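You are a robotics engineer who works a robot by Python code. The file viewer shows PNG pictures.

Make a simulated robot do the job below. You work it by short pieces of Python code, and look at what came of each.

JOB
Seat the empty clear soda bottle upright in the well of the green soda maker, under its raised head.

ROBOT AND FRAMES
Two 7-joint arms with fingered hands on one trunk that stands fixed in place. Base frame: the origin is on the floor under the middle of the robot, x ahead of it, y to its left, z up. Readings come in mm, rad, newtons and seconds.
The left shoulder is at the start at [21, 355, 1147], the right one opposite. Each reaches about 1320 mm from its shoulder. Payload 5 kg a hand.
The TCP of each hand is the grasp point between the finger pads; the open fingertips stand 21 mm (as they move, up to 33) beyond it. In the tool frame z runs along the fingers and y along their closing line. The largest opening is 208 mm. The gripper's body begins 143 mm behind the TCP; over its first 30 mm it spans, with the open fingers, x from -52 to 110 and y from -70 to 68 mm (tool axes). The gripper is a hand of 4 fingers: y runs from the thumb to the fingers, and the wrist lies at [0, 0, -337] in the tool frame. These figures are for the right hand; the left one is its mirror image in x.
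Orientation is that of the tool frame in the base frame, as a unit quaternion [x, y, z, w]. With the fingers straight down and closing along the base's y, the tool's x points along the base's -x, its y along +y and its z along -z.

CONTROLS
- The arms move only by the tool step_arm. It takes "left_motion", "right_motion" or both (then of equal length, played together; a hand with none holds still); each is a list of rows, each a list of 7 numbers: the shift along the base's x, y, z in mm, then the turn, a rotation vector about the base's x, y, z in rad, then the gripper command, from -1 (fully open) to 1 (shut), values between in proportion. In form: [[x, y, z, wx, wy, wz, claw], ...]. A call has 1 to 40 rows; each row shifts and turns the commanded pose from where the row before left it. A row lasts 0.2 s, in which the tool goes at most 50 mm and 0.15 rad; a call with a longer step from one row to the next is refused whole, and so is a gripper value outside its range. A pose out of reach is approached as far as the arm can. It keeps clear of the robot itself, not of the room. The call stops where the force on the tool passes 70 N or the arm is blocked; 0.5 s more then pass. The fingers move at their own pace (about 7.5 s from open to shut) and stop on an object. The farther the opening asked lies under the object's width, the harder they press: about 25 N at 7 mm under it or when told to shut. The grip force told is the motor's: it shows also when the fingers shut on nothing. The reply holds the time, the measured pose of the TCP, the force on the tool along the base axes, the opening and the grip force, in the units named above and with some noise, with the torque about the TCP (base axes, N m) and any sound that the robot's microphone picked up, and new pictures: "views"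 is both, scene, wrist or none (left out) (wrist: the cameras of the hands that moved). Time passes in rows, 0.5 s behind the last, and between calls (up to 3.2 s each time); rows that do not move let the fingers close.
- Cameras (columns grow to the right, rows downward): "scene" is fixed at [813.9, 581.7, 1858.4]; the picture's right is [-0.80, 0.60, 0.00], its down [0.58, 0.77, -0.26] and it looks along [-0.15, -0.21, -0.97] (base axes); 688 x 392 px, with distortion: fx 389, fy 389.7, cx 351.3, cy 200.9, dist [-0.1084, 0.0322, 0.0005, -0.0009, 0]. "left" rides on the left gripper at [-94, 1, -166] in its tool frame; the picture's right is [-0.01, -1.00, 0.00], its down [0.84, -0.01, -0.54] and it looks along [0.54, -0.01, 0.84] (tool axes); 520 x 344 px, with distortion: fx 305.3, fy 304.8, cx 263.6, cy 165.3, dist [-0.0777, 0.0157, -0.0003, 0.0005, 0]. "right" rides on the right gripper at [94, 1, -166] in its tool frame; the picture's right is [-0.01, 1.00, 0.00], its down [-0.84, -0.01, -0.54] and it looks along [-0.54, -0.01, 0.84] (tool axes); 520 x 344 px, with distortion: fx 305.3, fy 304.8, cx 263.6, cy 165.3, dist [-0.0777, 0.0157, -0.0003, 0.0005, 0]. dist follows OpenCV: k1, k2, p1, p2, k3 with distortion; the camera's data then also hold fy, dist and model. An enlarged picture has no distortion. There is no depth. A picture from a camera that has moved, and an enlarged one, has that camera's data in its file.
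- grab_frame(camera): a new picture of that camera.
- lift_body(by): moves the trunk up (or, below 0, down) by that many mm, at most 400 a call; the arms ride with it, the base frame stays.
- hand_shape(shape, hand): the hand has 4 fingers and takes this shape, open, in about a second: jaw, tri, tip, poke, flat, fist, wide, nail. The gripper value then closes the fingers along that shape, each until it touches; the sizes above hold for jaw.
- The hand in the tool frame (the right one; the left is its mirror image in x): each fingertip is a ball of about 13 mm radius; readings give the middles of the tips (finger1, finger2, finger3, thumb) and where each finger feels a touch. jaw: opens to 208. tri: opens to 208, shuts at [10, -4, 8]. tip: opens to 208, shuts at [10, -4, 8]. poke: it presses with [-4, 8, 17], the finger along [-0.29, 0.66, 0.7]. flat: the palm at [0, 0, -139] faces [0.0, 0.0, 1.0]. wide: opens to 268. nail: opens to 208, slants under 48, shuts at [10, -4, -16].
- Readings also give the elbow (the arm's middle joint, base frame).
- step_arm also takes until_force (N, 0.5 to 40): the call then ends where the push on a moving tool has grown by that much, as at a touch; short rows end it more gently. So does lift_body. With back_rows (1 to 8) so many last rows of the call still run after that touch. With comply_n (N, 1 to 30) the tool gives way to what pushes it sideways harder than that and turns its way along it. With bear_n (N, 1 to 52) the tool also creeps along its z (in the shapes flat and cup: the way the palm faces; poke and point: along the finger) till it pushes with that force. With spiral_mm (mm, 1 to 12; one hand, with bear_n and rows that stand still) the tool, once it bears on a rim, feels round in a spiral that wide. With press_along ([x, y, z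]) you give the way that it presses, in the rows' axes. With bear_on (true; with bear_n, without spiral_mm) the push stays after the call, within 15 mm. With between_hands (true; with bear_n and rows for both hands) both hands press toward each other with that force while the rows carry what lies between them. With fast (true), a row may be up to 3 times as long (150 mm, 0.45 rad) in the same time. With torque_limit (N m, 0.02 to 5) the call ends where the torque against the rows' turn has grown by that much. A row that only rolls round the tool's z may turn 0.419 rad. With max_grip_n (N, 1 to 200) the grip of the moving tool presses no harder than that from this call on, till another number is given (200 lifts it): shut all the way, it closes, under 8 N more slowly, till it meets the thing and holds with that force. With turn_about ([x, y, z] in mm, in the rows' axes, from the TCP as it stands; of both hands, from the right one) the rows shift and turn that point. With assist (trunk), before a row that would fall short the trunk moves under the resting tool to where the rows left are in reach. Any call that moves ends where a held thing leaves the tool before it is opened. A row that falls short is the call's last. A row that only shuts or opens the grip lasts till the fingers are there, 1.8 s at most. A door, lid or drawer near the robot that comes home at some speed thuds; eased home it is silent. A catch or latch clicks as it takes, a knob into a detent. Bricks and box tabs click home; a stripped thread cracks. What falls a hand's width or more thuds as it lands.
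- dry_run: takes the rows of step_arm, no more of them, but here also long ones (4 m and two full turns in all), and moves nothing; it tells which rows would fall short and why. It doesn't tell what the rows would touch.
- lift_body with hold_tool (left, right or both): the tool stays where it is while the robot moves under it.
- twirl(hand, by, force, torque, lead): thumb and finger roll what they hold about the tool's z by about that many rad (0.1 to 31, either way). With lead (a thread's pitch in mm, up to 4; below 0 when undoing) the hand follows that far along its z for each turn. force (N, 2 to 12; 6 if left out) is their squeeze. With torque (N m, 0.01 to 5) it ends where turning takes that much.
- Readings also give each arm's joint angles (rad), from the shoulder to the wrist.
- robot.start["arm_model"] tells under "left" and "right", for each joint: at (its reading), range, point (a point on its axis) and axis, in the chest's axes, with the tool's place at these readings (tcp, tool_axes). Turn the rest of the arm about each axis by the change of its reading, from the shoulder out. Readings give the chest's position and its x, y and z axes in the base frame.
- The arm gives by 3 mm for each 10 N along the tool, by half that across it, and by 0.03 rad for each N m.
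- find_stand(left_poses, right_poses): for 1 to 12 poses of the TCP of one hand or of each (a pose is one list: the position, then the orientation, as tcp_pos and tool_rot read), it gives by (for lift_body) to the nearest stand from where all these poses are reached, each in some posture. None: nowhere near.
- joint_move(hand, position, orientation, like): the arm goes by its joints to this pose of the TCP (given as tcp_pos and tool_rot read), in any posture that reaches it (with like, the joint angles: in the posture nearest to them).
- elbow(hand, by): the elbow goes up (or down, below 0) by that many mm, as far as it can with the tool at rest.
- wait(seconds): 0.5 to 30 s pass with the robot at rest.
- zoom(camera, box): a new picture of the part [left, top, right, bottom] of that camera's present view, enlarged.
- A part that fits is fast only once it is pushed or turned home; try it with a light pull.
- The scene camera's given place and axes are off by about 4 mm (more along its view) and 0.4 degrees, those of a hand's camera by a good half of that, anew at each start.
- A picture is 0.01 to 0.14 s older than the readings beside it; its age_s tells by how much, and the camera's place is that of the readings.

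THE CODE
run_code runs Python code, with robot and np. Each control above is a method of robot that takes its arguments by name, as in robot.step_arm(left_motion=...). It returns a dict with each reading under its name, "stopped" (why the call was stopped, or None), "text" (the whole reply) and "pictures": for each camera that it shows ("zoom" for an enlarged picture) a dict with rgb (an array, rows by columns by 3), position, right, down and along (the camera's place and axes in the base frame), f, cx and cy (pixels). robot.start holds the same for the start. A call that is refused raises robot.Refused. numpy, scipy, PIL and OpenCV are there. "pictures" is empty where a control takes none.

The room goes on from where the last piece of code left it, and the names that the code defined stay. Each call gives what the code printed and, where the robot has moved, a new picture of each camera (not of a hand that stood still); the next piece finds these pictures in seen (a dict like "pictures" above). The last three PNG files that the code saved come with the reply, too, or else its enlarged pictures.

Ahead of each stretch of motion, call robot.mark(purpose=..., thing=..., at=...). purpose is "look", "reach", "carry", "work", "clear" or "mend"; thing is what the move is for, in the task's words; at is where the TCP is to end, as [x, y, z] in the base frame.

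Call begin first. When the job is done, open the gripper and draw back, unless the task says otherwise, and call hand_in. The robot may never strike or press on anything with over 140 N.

Request:
begin()

```text
The code runs in /workdir/runs/start0.
t: 0.0
left_tcp_pos: [428.9, 523.3, 1161.4]
left_tool_rot: [-0.243, 0.97, 0.0, 0.001]
left_ft_force: [-0.4, -0.3, 0.4]
left_ft_torque: [0.04, 0.0, 0.01]
left_gripper_width: 207.8
left_finger_force: 0.1
left_shape: jaw
left_fingertips: [[-28.9, 117.6, 8.0], [29.0, 116.8, 8.0], [28.7, -117.5, 8.1], [-29.1, -116.8, 8.3]]
left_joint angles: [0.103, 2.185, 0.34, 2.075, -0.824, 1.613, -0.482]
left_elbow: [23.0, 762.7, 1454.4]
right_tcp_pos: [675.0, 0.7, 1070.0]
right_tool_rot: [-0.24, 0.971, 0.001, 0.001]
right_ft_force: [0.7, 0.7, 0.0]
right_ft_torque: [-0.01, 0.0, 0.01]
right_gripper_width: 208.1
right_finger_force: 0.1
right_shape: jaw
right_fingertips: [[28.9, 115.7, 8.1], [-29.5, 116.0, 8.8], [-29.4, -116.0, 9.2], [28.5, -117.1, 7.7]]
right_joint angles: [1.88, 0.215, -1.47, 1.435, -1.292, 1.768, 2.347]
right_elbow: [503.7, -429.4, 1304.7]
trunk travel left (down, up): [-525.0, 96.0]
chest position: [-0.6, -0.9, 1147.0]
chest axes: [[1.0, 0.0, -0.0028], [0.0, 1.0, 0.0], [0.0028, 0.0, 1.0]]
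at 0 s; pictures: scene, right, left
```

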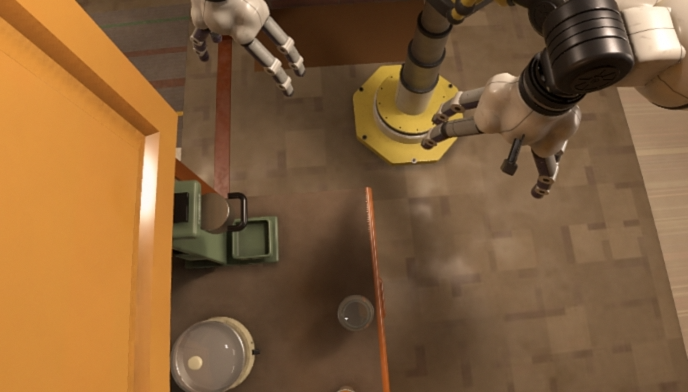

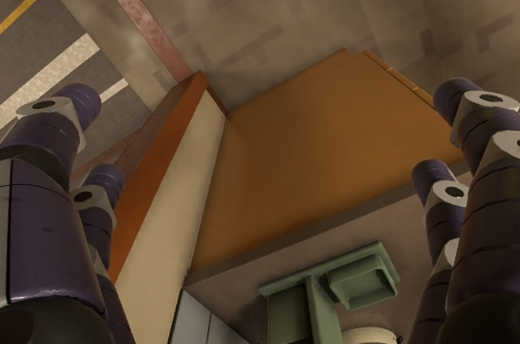

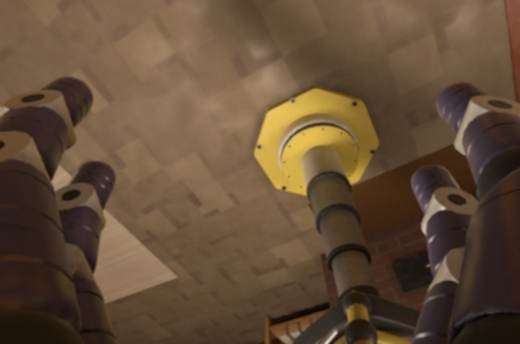

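```python
import cv2
from PIL import Image
s=robot.start
print(s.keys())
for k,p in s['pictures'].items():
    print(k,{a:b for a,b in p.items() if a!='rgb'})
z=robot.zoom(camera='scene',box=[150,150,330,290]); Image.fromarray(z['pictures']['zoom']['rgb']).save('z1.png')
print({a:b for a,b in z['pictures']['zoom'].items() if a!='rgb'}, z['pictures']['zoom']['rgb'].shape)
Z1=z['pictures']['zoom']
z=robot.zoom(camera='scene',box=[300,270,420,360]); Image.fromarray(z['pictures']['zoom']['rgb']).save('z2.png')
Z2=z['pictures']['zoom']
z=robot.zoom(camera='right',box=[230,210,430,344]); Image.fromarray(z['pictures']['zoom']['rgb']).save('z3.png')
Z3=z['pictures']['zoom']
print(s['arm_model'])
```

```text
dict_keys(['stopped', 'text', 't', 'left_tcp_pos', 'left_tool_rot', 'left_ft_force', 'left_ft_torque', 'left_gripper_width', 'left_finger_force', 'left_shape', 'left_fingertips', 'left_joint angles', 'left_elbow', 'right_tcp_pos', 'right_tool_rot', 'right_ft_force', 'right_ft_torque', 'right_gripper_width', 'right_finger_force', 'right_shape', 'right_fingertips', 'right_joint angles', 'right_elbow', 'trunk travel left (down, up)', 'chest position', 'chest axes', 'pictures', 'arm_model'])
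scene {'position': array([ 813.9,  581.7, 1858.4]), 'right': array([-0.7993,  0.6009,  0.    ]), 'down': array([ 0.5806,  0.7723, -0.2576]), 'along': array([-0.1548, -0.2059, -0.9663]), 'f': 389.0, 'cx': 351.3, 'cy': 200.9, 'fy': 389.7, 'dist': array([-0.1084,  0.0322,  0.0005, -0.0009,  0.    ]), 'model': 'radial', 'age_s': 0.043}
right {'position': array([ 590.5,  -44.2, 1234.5]), 'right': array([-0.455 ,  0.8905,  0.0026]), 'down': array([0.7502, 0.3818, 0.5398]), 'along': array([ 0.4797,  0.2475, -0.8418]), 'f': 305.3, 'cx': 263.6, 'cy': 165.3, 'fy': 304.8, 'dist': array([-0.0777,  0.0157, -0.0003,  0.0005,  0.    ]), 'model': 'radial', 'age_s': 0.027}
left {'position': array([ 509.1,  567.6, 1327.6]), 'right': array([ 0.4837, -0.8752,  0.0011]), 'down': array([-0.7384, -0.4074,  0.5373]), 'along': array([-0.4698, -0.2609, -0.8434]), 'f': 305.3, 'cx': 263.6, 'cy': 165.3, 'fy': 304.8, 'dist': array([-0.0777,  0.0157, -0.0003,  0.0005,  0.    ]), 'model': 'radial', 'age_s': 0.022}
{'position': array([ 813.9,  581.7, 1858.4]), 'right': array([-0.7993,  0.6009,  0.    ]), 'down': array([ 0.5806,  0.7723, -0.2576]), 'along': array([-0.1548, -0.2059, -0.9663]), 'f': 1048.1, 'cx': 652.6, 'cy': 141.0, 'age_s': 0.043} (389, 688, 3)
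{'left': {'at': [0.10297, 2.18533, 0.34051, 2.07589, -0.82362, 1.61251, -0.48136], 'range': [[-1.15192, 2.96706], [-0.40143, 2.56563], [-2.56563, 2.56563], [0.03491, 2.51327], [-2.86234, 2.86234], [-2.00713, 2.00713], [-3.00197, 3.00197]], 'point': [[20.0, 268.6, 0.0], [20.0, 355.3, 0.0], [11.0, 480.2, 87.7], [23.6, 764.5, 306.0], [162.2, 702.8, 338.0], [426.0, 522.4, 352.3], [426.2, 522.4, 297.3]], 'axis': [[0.0, -1.0, 0.0], [0.9947, 0.0, 0.1028], [0.0593, -0.817, -0.5735], [0.4114, 0.5435, -0.7317], [-0.8246, 0.5639, -0.0448], [0.5644, 0.8255, 0.0018], [-0.0035, 0.0002, 1.0]], 'slides': [False, False, False, False, False, False, False], 'tcp': [427.2, 522.3, 15.1], 'tool_axes': [[-0.8824, -0.4704, -0.003], [-0.4704, 0.8824, -0.0018], [0.0035, -0.0002, -1.0]]}, 'right': {'at': [1.88024, 0.2145, -1.47027, 1.43431, -1.29119, 1.76767, 2.34694], 'range': [[-1.15192, 2.96706], [-0.40143, 2.56563], [-2.56563, 2.56563], [0.03491, 2.51327], [-2.86234, 2.86234], [-2.00713, 2.00713], [-3.00197, 3.00197]], 'point': [[20.0, -268.6, 0.0], [20.0, -355.3, 0.0], [162.3, -387.8, 45.5], [500.7, -427.6, 157.6], [578.7, -299.8, 197.7], [673.4, -1.0, 261.3], [673.6, -0.8, 206.3]], 'axis': [[0.0, -1.0, 0.0], [0.3045, 0.0, -0.9525], [0.9307, -0.2128, 0.2975], [-0.3233, -0.0981, 0.9412], [0.2962, 0.9341, 0.1991], [-0.9531, 0.3028, -0.0026], [0.0035, 0.0025, -1.0]], 'slides': [False, False, False, False, False, False, False], 'tcp': [674.6, -0.1, -75.8], 'tool_axes': [[-0.8837, -0.468, -0.0043], [-0.468, 0.8837, 0.0006], [0.0035, 0.0025, -1.0]]}}
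at 0 s; pictures: z1.png, z2.png, z3.png
```

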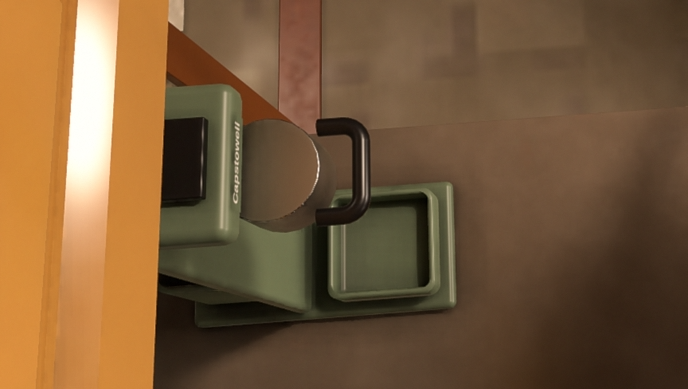

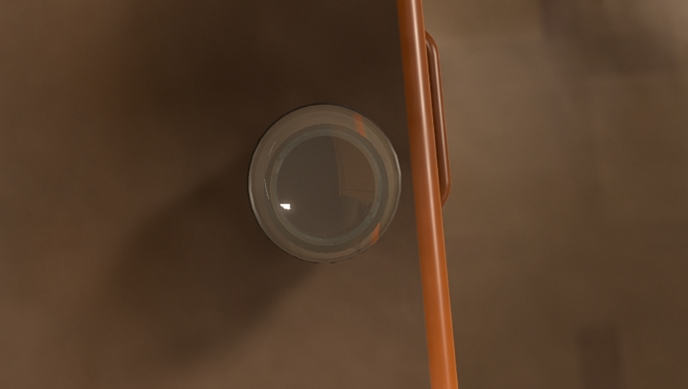

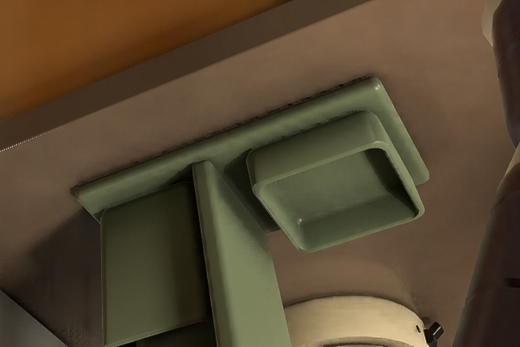

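```python
def save(p,name,k=2):
    im=Image.fromarray(p['rgb']); im=im.resize((im.width*k,im.height*k),Image.LANCZOS); im.save(name)
S0=robot.grab_frame(camera='scene')['pictures']['scene']; save(S0,'s.png')
R0=robot.grab_frame(camera='right')['pictures']['right']; save(R0,'r.png')
z=robot.zoom(camera='scene',box=[290,330,410,392]); Z4=z['pictures']['zoom']; save(Z4,'z.png')
```

```text
at 0 s; pictures: s.png, r.png, z.png
```

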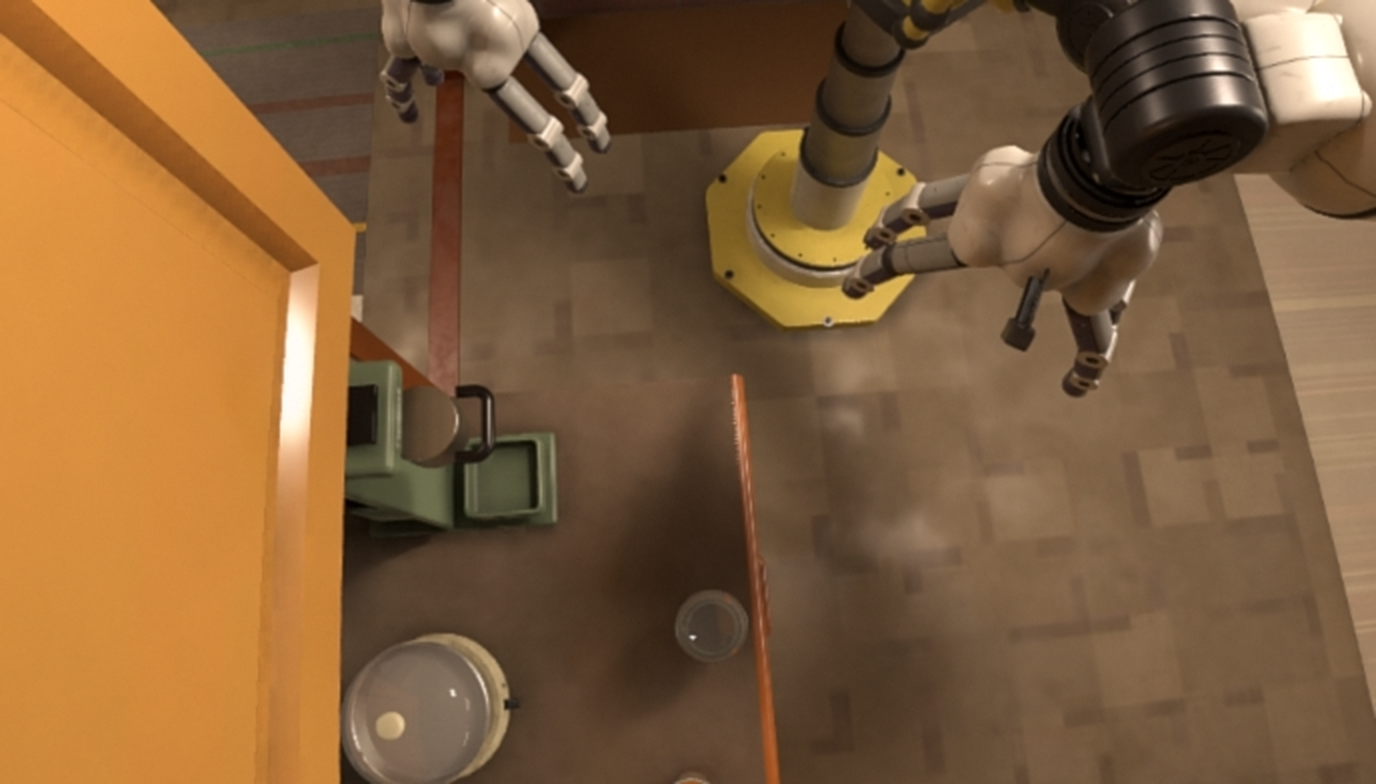

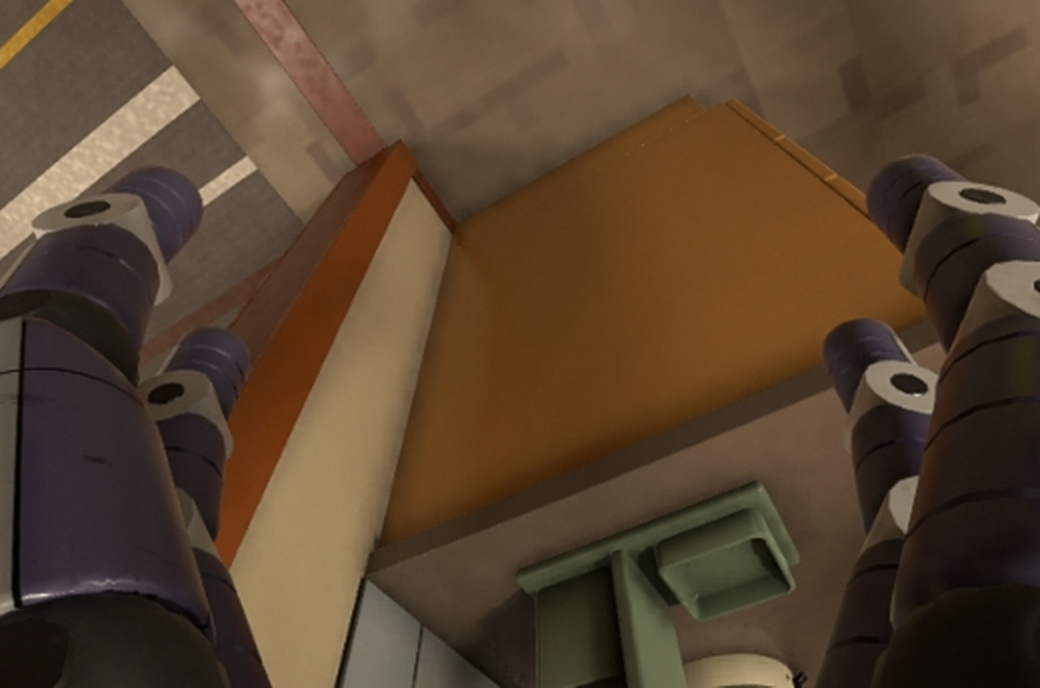

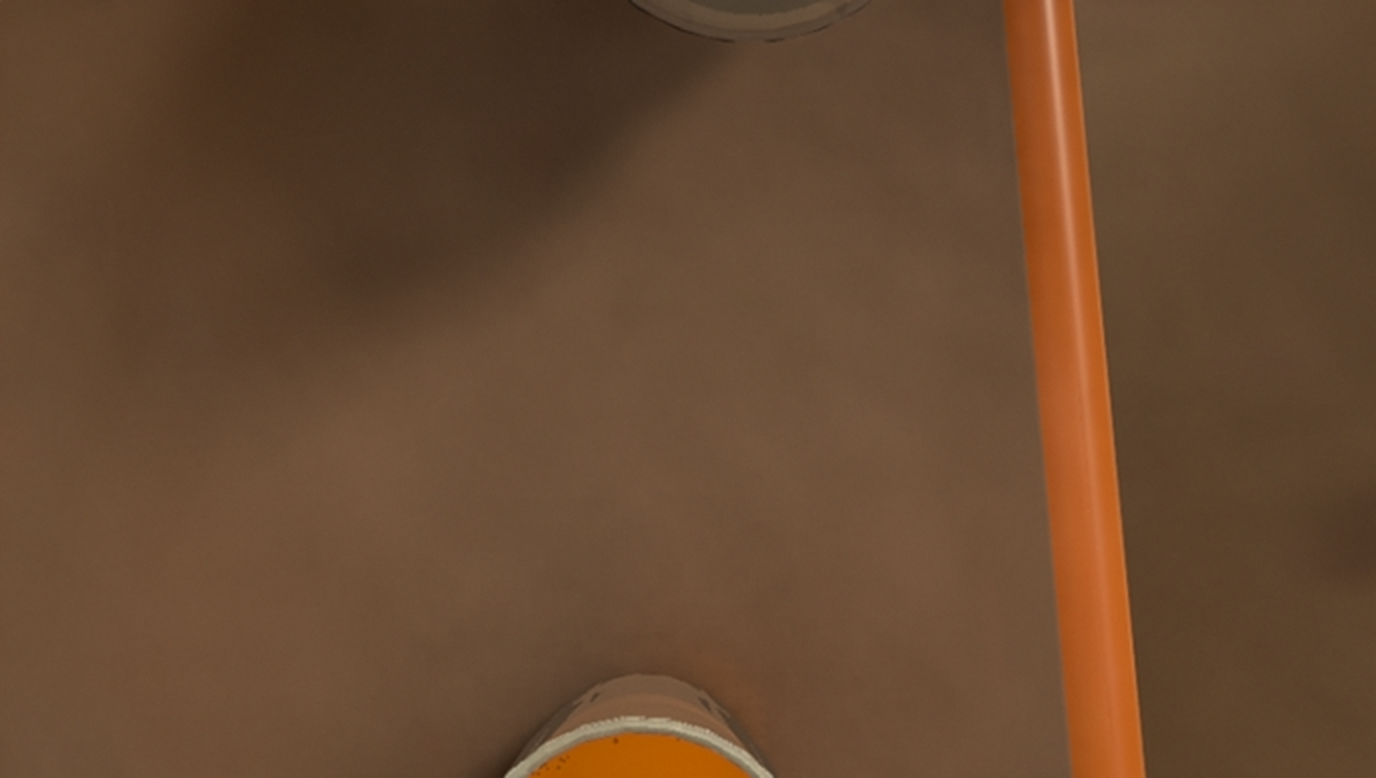

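```python
def ray(p,u,v):
    f=p['f']; fy=p.get('fy',f)
    if 'dist' in p and p['dist'] is not None:
        K=np.array([[f,0,p['cx']],[0,fy,p['cy']],[0,0,1]])
        x,y=cv2.undistortPoints(np.array([[[u,v]]],float),K,np.array(p['dist'],float))[0,0]
    else: x,y=(u-p['cx'])/f,(v-p['cy'])/fy
    d=x*np.array(p['right'])+y*np.array(p['down'])+np.array(p['along'])
    return np.array(p['position'],float),d/np.linalg.norm(d)
def tri(*rs):
    A=np.zeros((3,3));b=np.zeros(3)
    for o,d in rs:
        M=np.eye(3)-np.outer(d,d);A+=M;b+=M@o
    x=np.linalg.solve(A,b)
    return x.round(1),[round(float(np.linalg.norm(np.cross(x-o,d))),1) for o,d in rs]
def atz(p,u,v,z):
    o,d=ray(p,u,v); return (o+d*(z-o[2])/d[2]).round(1)
def proj(p,X):
    X=np.atleast_2d(np.array(X,float))-np.array(p['position'])
    c=np.stack([X@np.array(p['right']),X@np.array(p['down']),X@np.array(p['along'])],1)
    f=p['f']; fy=p.get('fy',f)
    K=np.array([[f,0,p['cx']],[0,fy,p['cy']],[0,0,1]])
    d=np.array(p['dist'],float) if p.get('dist') is not None else np.zeros(5)
    return cv2.projectPoints(c,np.zeros(3),np.zeros(3),K,d)[0][:,0]
for n,a,b in [('rim front near',(437,189),(383,144)),('rim front far',(438,292),(423,213)),('rim rear far',(331,299),(303,252)),('rim rear near',(330,193),(253,187)),('base front near',(451,184),(377,82)),('base front far',(454,305),(428,179))]:
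    print(n,tri(ray(Z1,*a),ray(Z3,*b)))
z=robot.zoom(camera='scene',box=[165,170,285,275]); Z5=z['pictures']['zoom']; save(Z5,'z.png')
z=robot.zoom(camera='scene',box=[325,288,385,338]); Z6=z['pictures']['zoom']; save(Z6,'z2.png')
z=robot.zoom(camera='right',box=[310,230,410,320]); Z7=z['pictures']['zoom']; save(Z7,'z3.png')
```

```text
rim front near (array([850.2, 300. , 925.5]), [2.1, 2.1])
rim front far (array([901.2, 377.7, 920.5]), [1.0, 1.0])
rim rear far (array([978.3, 327.7, 922.5]), [1.6, 1.6])
rim rear near (array([926.4, 247.8, 927.4]), [2.0, 2.0])
base front near (array([835.7, 294.9, 889.9]), [0.9, 0.9])
base front far (array([897.4, 391.1, 892.1]), [0.6, 0.6])
at 0 s; pictures: z.png, z2.png, z3.png
```

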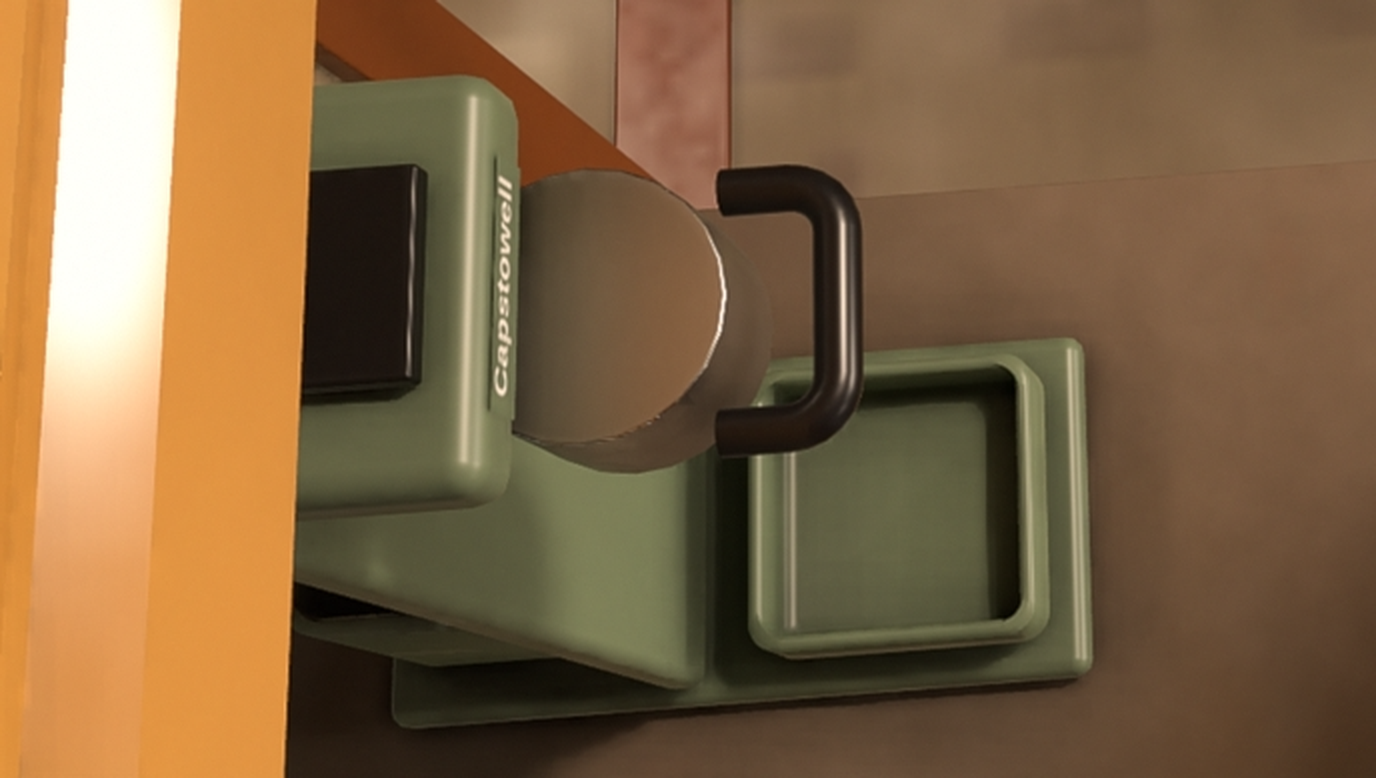

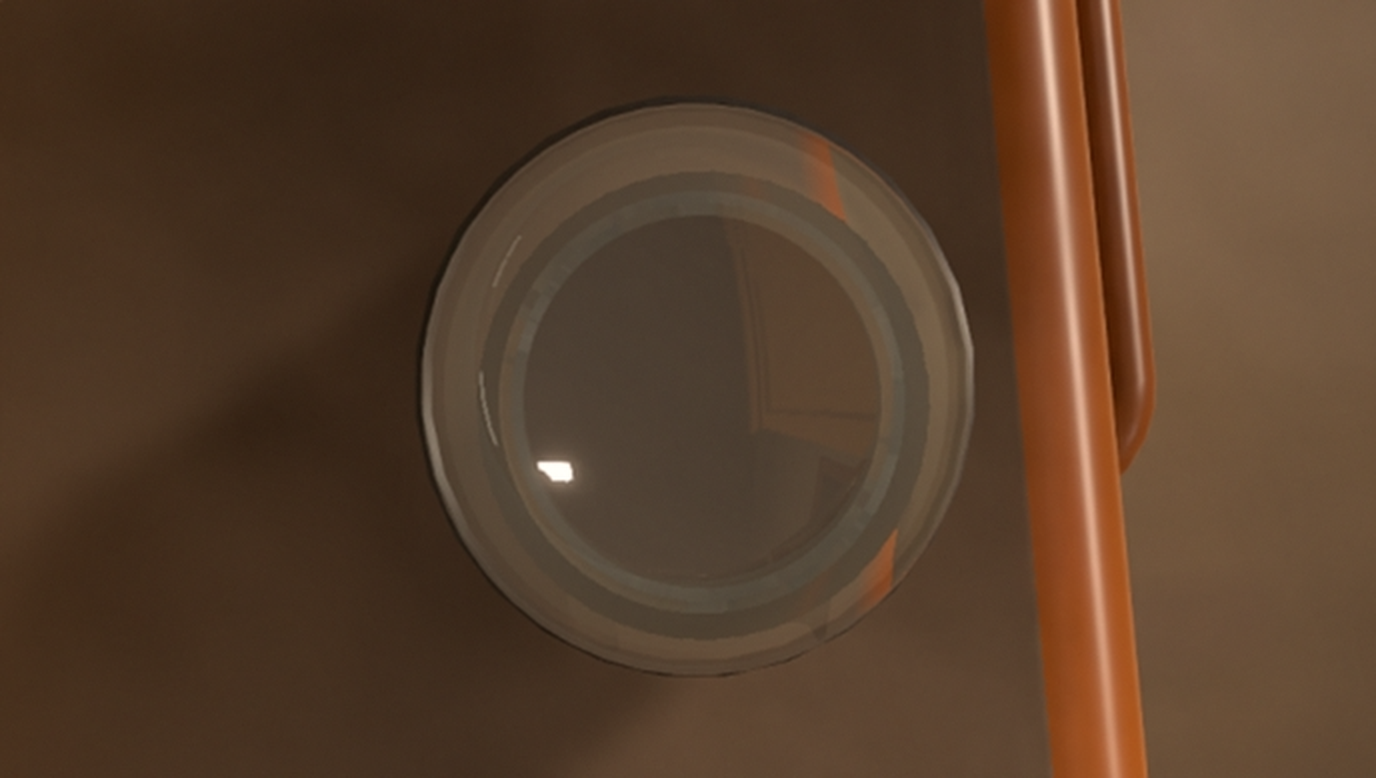

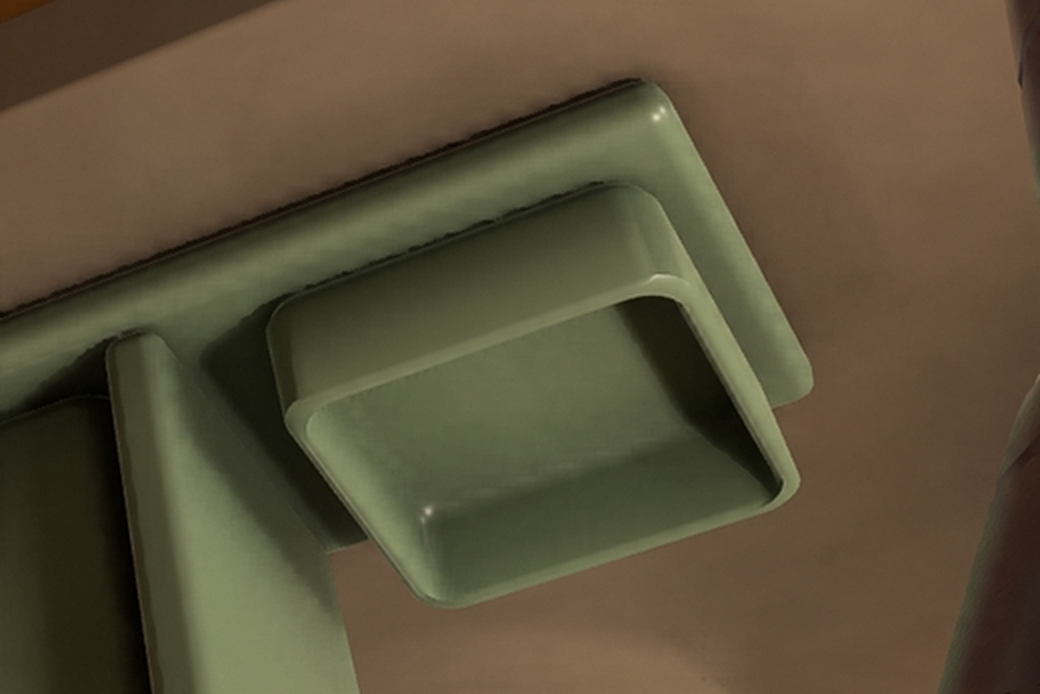

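```python
from scipy.spatial.transform import Rotation as Rot, Slerp
W=np.array([914,313.])
def overxy(p,u,v,xy):
    o,d=ray(p,u,v); t=(xy-o[:2])@d[:2]/(d[:2]@d[:2]); X=o+t*d; return X.round(1)
print('head top',overxy(Z5,590/2,305/2,W),'head bottom',overxy(Z5,643/2,345/2,W))
for z in (900,950,1000,1050,1100):
    a=atz(Z6,421/2,388/2,z);b=atz(Z6,974/2,388/2,z);c=atz(Z6,697/2,100/2,z);d=atz(Z6,697/2,677/2,z)
    print(z,(a+b)/2,(c+d)/2,np.linalg.norm(a-b),np.linalg.norm(c-d))
print('counter corner',atz(S0,368,188,878),atz(S0,386,391,878))
print('cup',atz(Z4,640/2,690/2,880))
print('cooker',atz(S0,258,352,900))
for pt in [(775,385),(1012,362),(1020,615),(775,635)]: print(atz(Z5,pt[0]/2,pt[1]/2,924))
def Rtool(yaw,pitch):
    y_=np.radians(yaw);p=np.radians(pitch)
    z=np.array([np.cos(y_)*np.cos(p),np.sin(y_)*np.cos(p),-np.sin(p)])
    y=np.array([-np.sin(y_),np.cos(y_),0]); x=np.cross(y,z)
    return Rot.from_matrix(np.stack([x,y,z],1))
print(Rtool(28,90).as_quat())
for pitch in (0,10,20):
    R=Rtool(-33,pitch); zt=R.as_matrix()[:,2]
    P=[np.array([813,600,990])-220*zt,np.array([813,600,990]),np.array([813,600,1050]),np.array([800,390,1050]),np.array([914,313,1050]),np.array([914,313,1000])]
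    p0=np.array(s['left_tcp_pos']);r0=Rot.from_quat(s['left_tool_rot'])
    rows=[list(P[0]-p0)+list((R*r0.inv()).as_rotvec())+[-1]]+[list(b-a)+[0,0,0,-1] for a,b in zip(P[:-1],P[1:])]
    print(pitch,robot.dry_run(left_motion=[[float(x) for x in r] for r in rows])['text'])
```

```text
head top [ 915.7  313.6 1214.1] head bottom [ 916.7  314.  1174.9]
900 [818.35 605.15 900.  ] [818.15 604.75 900.  ] 86.42002082850941 86.66083313700592
950 [818.15 603.95 950.  ] [817.9  603.55 950.  ] 81.98011954126443 82.16087876842604
1000 [ 817.85  602.7  1000.  ] [ 817.7   602.35 1000.  ] 77.48012648415076 77.6005798947405
1050 [ 817.65  601.5  1050.  ] [ 817.45  601.15 1050.  ] 72.9200246845816 73.1006155924832
1100 [ 817.45  600.25 1100.  ] [ 817.25  599.95 1100.  ] 68.42002630809188 68.54035307758481
counter corner [600.6 371.2 878. ] [869.8 792.8 878. ]
cup [939.7 728.  880. ]
cooker [1056.8  539.4  900. ]
[926.  254.6 924. ]
[857.3 296.2 924. ]
[903.  369.3 924. ]
[971.6 326.  924. ]
[-2.41921896e-01  9.70295726e-01  7.40672188e-18  2.97067389e-17]
0 every row is in reach
left fingertips at the last pose, as now bent (base frame): [[983.0, 406.0, 1029.0], [983.0, 406.0, 971.0], [856.0, 210.0, 971.0], [856.0, 209.0, 1029.0]]
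10 every row is in reach
left fingertips at the last pose, as now bent (base frame): [[988.0, 403.0, 1027.0], [979.0, 409.0, 970.0], [852.0, 212.0, 970.0], [860.0, 207.0, 1027.0]]
20 every row is in reach
left fingertips at the last pose, as now bent (base frame): [[991.0, 401.0, 1025.0], [975.0, 411.0, 970.0], [847.0, 215.0, 970.0], [864.0, 204.0, 1024.0]]
at 0 s; pictures: scene
```

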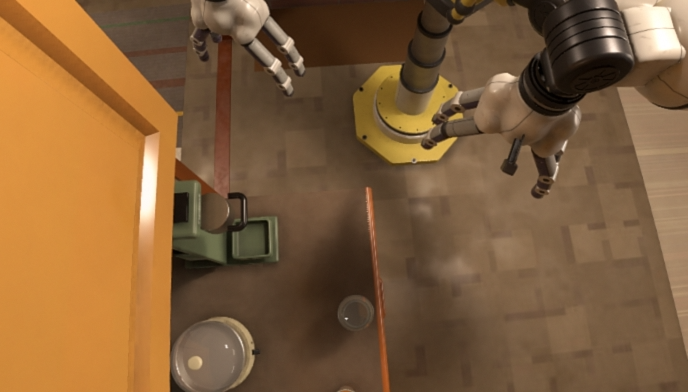

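```python
cmd={'p':np.array(s['left_tcp_pos'],float),'R':Rot.from_quat(s['left_tool_rot']),'g':-1.0}
def ease(n):
    t=np.linspace(0,1,n+1); return 0.35*t+0.65*(3*t**2-2*t**3)
def bez(ctrl,t):
    c=[np.array(x,float) for x in ctrl]
    while len(c)>1: c=[a*(1-t)+b*t for a,b in zip(c[:-1],c[1:])]
    return c[0]
def plan(ctrl,R=None,g=None,n=12):
    R=cmd['R'] if R is None else R; g=cmd['g'] if g is None else g
    dense=np.array([bez([cmd['p']]+list(ctrl),t) for t in np.linspace(0,1,200)])
    L=np.r_[0,np.cumsum(np.linalg.norm(np.diff(dense,axis=0),axis=1))]
    e=ease(n); P=np.stack([np.interp(e*L[-1],L,dense[:,i]) for i in range(3)],1)
    rv=(R*cmd['R'].inv()).as_rotvec()
    rows=[[float(x) for x in list(P[i+1]-P[i])+list(rv*(e[i+1]-e[i]))+[g]] for i in range(n)]
    return rows,(P[-1],R,g)
def go(ctrl,R=None,g=None,n=12,**kw):
    rows,end=plan(ctrl,R,g,n)
    r=robot.step_arm(left_motion=rows,**kw)
    cmd['p'],cmd['R'],cmd['g']=end
    if r['stopped']: cmd['p']=np.array(r['left_tcp_pos'],float)
    print('stopped',r['stopped']); print('\n'.join(l for l in r['text'].split('\n') if not l.startswith('right_') or 'tcp' in l))
    return r
RG=Rtool(-33,0); nz=RG.as_matrix()[:,2]; ny=RG.as_matrix()[:,1]
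P1=np.array([818,602,1130])-270*nz
rows,_=plan([P1],RG,n=20)
print(np.linalg.norm(np.array(rows)[:,3:6],axis=1).max())
d=robot.dry_run(left_motion=rows); print(d['text'])
if 'every row is in reach' in d['text']:
    robot.mark(purpose='reach',thing='empty clear soda bottle',at=[float(x) for x in P1])
    r=go([P1],RG,n=20)
```

```text
0.12098190230966009
every row is in reach
left fingertips at the last pose, as now bent (base frame): [[661.0, 842.0, 1159.0], [661.0, 842.0, 1101.0], [533.0, 646.0, 1101.0], [533.0, 646.0, 1159.0]]
stopped None
t: 5.1
left_tcp_pos: [592.2, 746.9, 1129.6]
left_tool_rot: [0.203, 0.677, -0.203, 0.677]
left_ft_force: [-0.5, -0.2, -0.4]
left_ft_torque: [0.02, 0.03, 0.0]
left_gripper_width: 207.9
left_finger_force: 0.0
left_shape: jaw
left_fingertips: [[-28.9, 117.6, 8.0], [29.0, 116.8, 8.0], [28.7, -117.5, 8.1], [-29.1, -116.8, 8.3]]
left_joint angles: [0.241, 0.634, 0.983, 1.859, -1.405, 1.538, -2.203]
left_elbow: [130.8, 680.7, 770.1]
right_tcp_pos: [675.1, 0.8, 1070.0]
left joints allow a turn about the tool's z of: [0.698, -5.934]
trunk travel left (down, up): [-525.0, 96.0]
chest position: [-0.6, -0.9, 1147.4]
chest axes: [[1.0, 0.0001, -0.0028], [-0.0001, 1.0, 0.0], [0.0028, 0.0, 1.0]]
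at 5 s; pictures: scene, left
```

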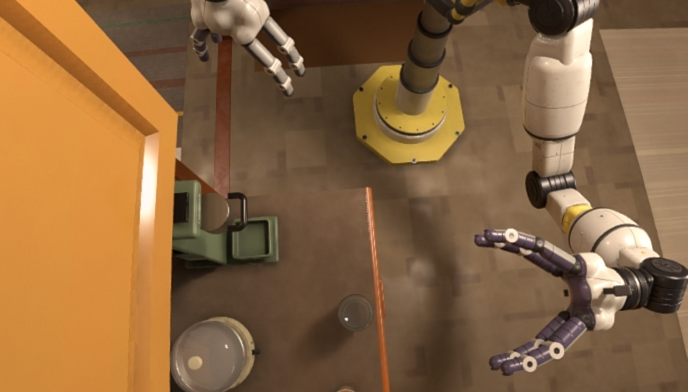

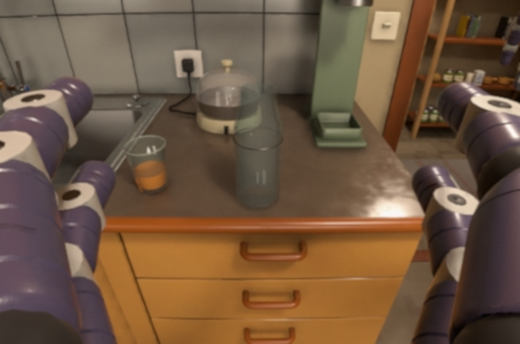

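```python
L1=seen['left']; save(L1,'l.png')
z=robot.zoom(camera='left',box=[170,75,350,220]); Z8=z['pictures']['zoom']; save(Z8,'z.png',3)
z=robot.zoom(camera='left',box=[240,0,440,160]); Z9=z['pictures']['zoom']; save(Z9,'z2.png',3)
```

```text
at 5 s; pictures: l.png, z.png, z2.png
```

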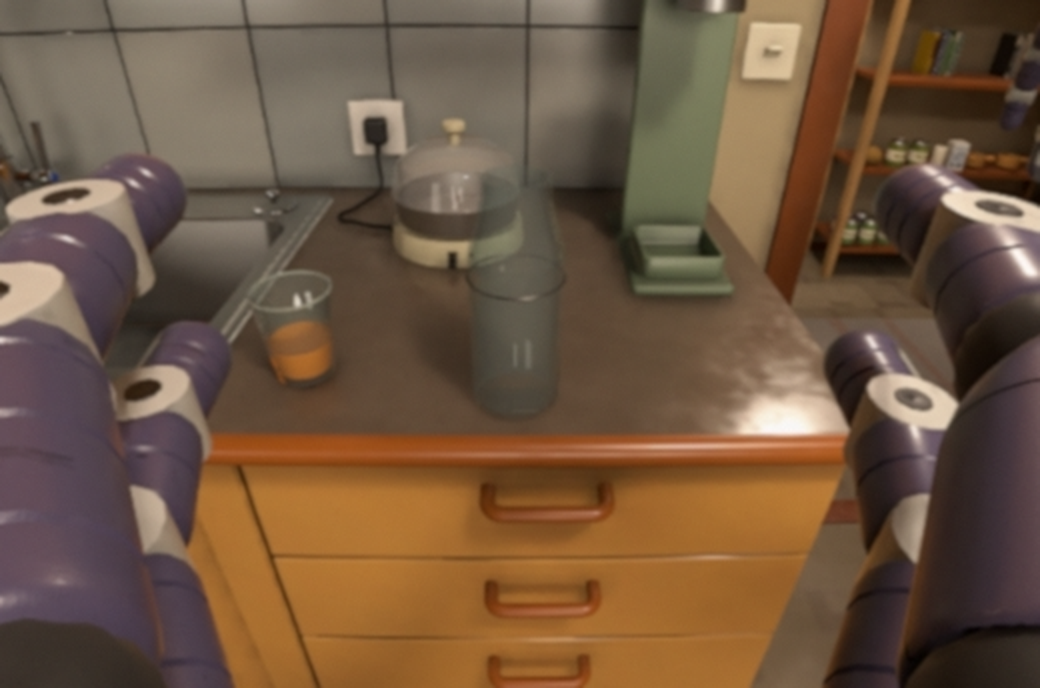

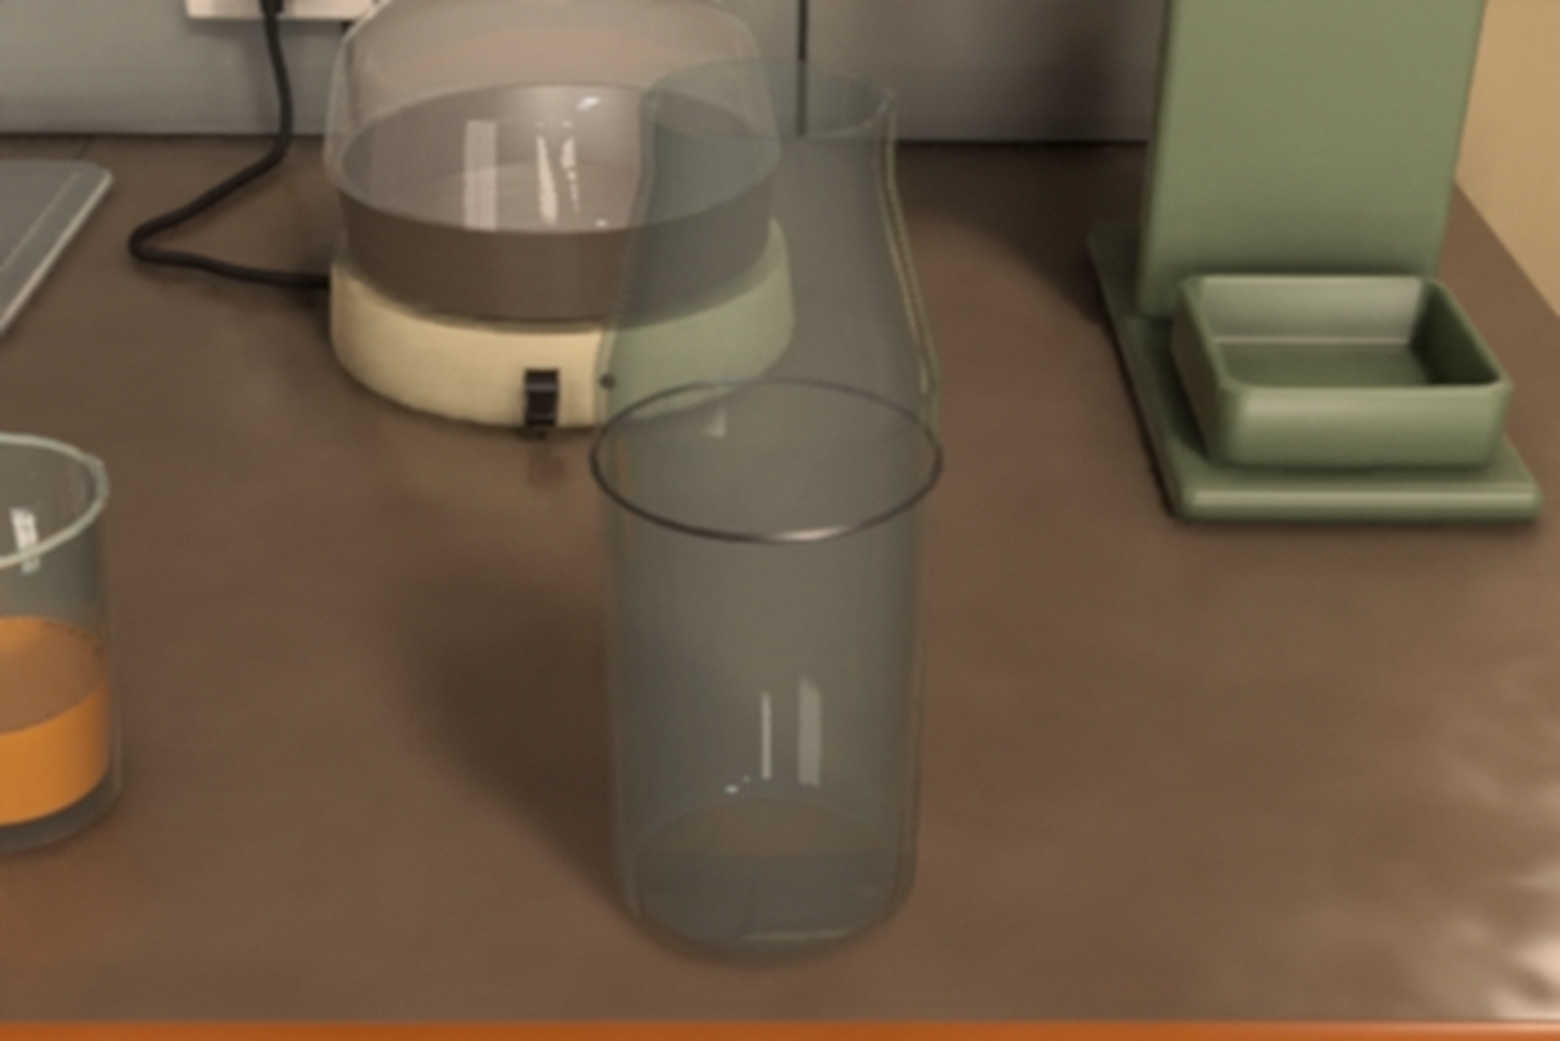

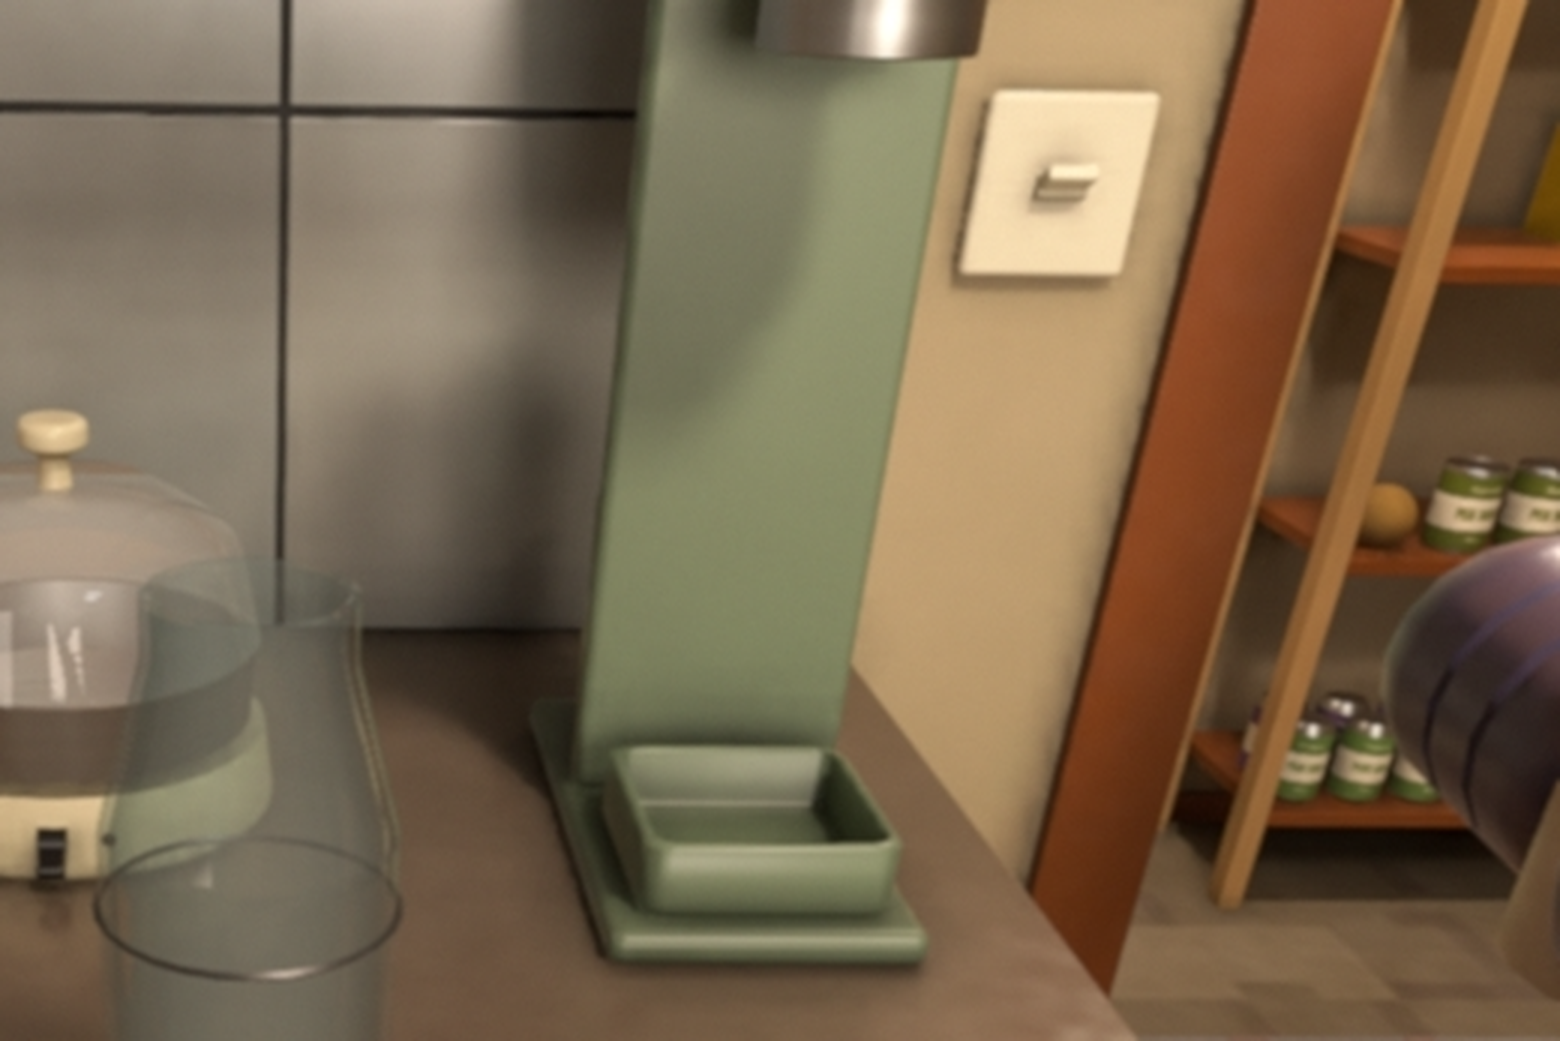

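```python
ring,e=tri(ray(Z6,696/2,388/2),ray(Z8,766/3,457/3)); print('ring',ring,e)
top,e=tri(ray(Z6,702/2,403/2),ray(Z8,768/3,98/3)); print('top',top,e)
B=ring[:2]
print('ring dia',np.linalg.norm(atz(Z8,592/3,459/3,ring[2])-atz(Z8,942/3,459/3,ring[2])))
print('bottom front',overxy(Z8,765/3,958/3,B-35*nz[:2]))
print('body dia',np.linalg.norm(overxy(Z8,606/3,650/3,B)-overxy(Z8,928/3,650/3,B)),overxy(Z8,767/3,650/3,B))
print('head bottom',overxy(Z9,868/3,50/3,W), overxy(Z9,756/3,48/3,W),overxy(Z9,980/3,50/3,W))
cs=[]
for n,a,b,c in [('front far',(1020,620),(1230,388),(790,492)),('front near',(1012,362),(1503,386),(678,288)),('rear far',(768,638),(1190,280),(436,600)),('rear near',(770,385),(1432,280),(298,412))]:
    x=tri(ray(Z5,a[0]/2,a[1]/2),ray(Z8,b[0]/3,b[1]/3),ray(Z7,c[0]/2,c[1]/2)); print(n,x); cs.append(x[0])
print(np.mean(cs,0))
print('counter corner',tri(ray(S0,366.5,188),ray(L1,423,218)))
print('base bottom',tri(ray(Z8,1535/3,520/3),ray(Z7,645/2,80/2)))
print('column',atz(Z5,703/2,685/2,892), (atz(Z5,703/2,685/2,892)[:2]-W)@nz[:2])
print('cup',tri(ray(Z4,640/2,760/2),ray(L1,152,184)))
```

```text
ring [818.9 603.9 996.8] [1.4, 1.4]
top [ 819.   603.8 1079.9] [1.5, 1.5]
ring dia 79.30952023559342
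bottom front [790.  623.6 878.4]
body dia 76.59046938098764 [819.4 604.7 944.8]
head bottom [ 914.7  313.6 1177.6] [ 939.5  337.7 1177.2] [ 888.5  292.7 1178.9]
front far (array([902.8, 372.8, 922.4]), [2.7, 1.3, 2.1])
front near (array([855.1, 299.2, 924.7]), [3.4, 1.6, 2.7])
rear far (array([974.4, 326. , 922.7]), [0.8, 0.7, 0.4])
rear near (array([927.4, 253.9, 923.7]), [0.5, 0.3, 0.3])
[914.925 312.975 923.375]
counter corner (array([613.3, 374.5, 867.7]), [13.6, 13.6])
base bottom (array([835.6, 295.6, 882.4]), [0.8, 0.8])
column [1005.8  316.9  892. ] 74.86586590083131
cup (array([950.7, 748.3, 880.4]), [10.1, 10.1])
at 5 s; pictures: none, as the robot has not moved
```

```python
B=np.array([819,604.]); W=np.array([915,313.])
G=np.array([B[0],B[1],962.])
P2=G-95*nz
robot.mark(purpose='reach',thing='empty clear soda bottle',at=[float(x) for x in P2])
r=go([G-210*nz+[0,0,10],P2],g=-0.12,n=12)
```

```text
stopped None
t: 7.8
left_tcp_pos: [739.8, 654.4, 962.3]
left_tool_rot: [0.202, 0.678, -0.202, 0.678]
left_ft_force: [0.2, -0.3, 0.6]
left_ft_torque: [0.01, 0.01, 0.03]
left_gripper_width: 115.9
left_finger_force: 0.0
left_shape: jaw
left_fingertips: [[-28.7, 71.5, 7.9], [29.3, 70.6, 8.1], [28.5, -70.7, 7.6], [-29.1, -71.2, 8.7]]
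left_joint angles: [0.264, 0.382, 0.738, 1.775, -1.609, 1.372, -2.473]
left_elbow: [167.4, 570.6, 708.4]
right_tcp_pos: [675.0, 0.7, 1070.1]
left joints allow a turn about the tool's z of: [0.524, -5.585]
trunk travel left (down, up): [-525.0, 96.0]
chest position: [-0.6, -0.9, 1147.2]
chest axes: [[1.0, 0.0001, -0.0028], [-0.0001, 1.0, 0.0], [0.0028, 0.0, 1.0]]
at 8 s; pictures: scene, left
```

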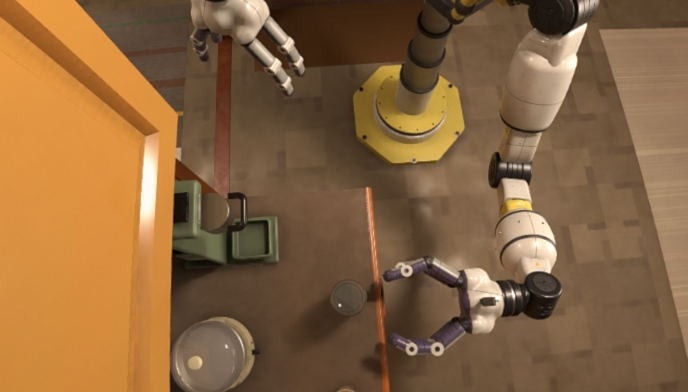

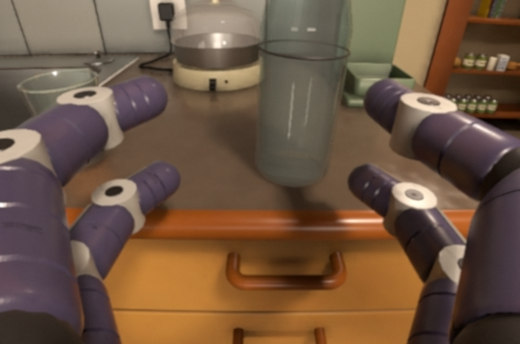

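```python
L2=seen['left']; S2=seen['scene']
z=robot.zoom(camera='scene',box=[318,272,378,322]); Za=z['pictures']['zoom']; save(Za,'z.png',2)
z=robot.zoom(camera='left',box=[160,0,460,200]); Zb=z['pictures']['zoom']; save(Zb,'z2.png',3)
z=robot.zoom(camera='scene',box=[165,170,285,275]); Zc=z['pictures']['zoom']; save(Zc,'z3.png')
```

```text
at 8 s; pictures: z.png, z2.png, z3.png
```

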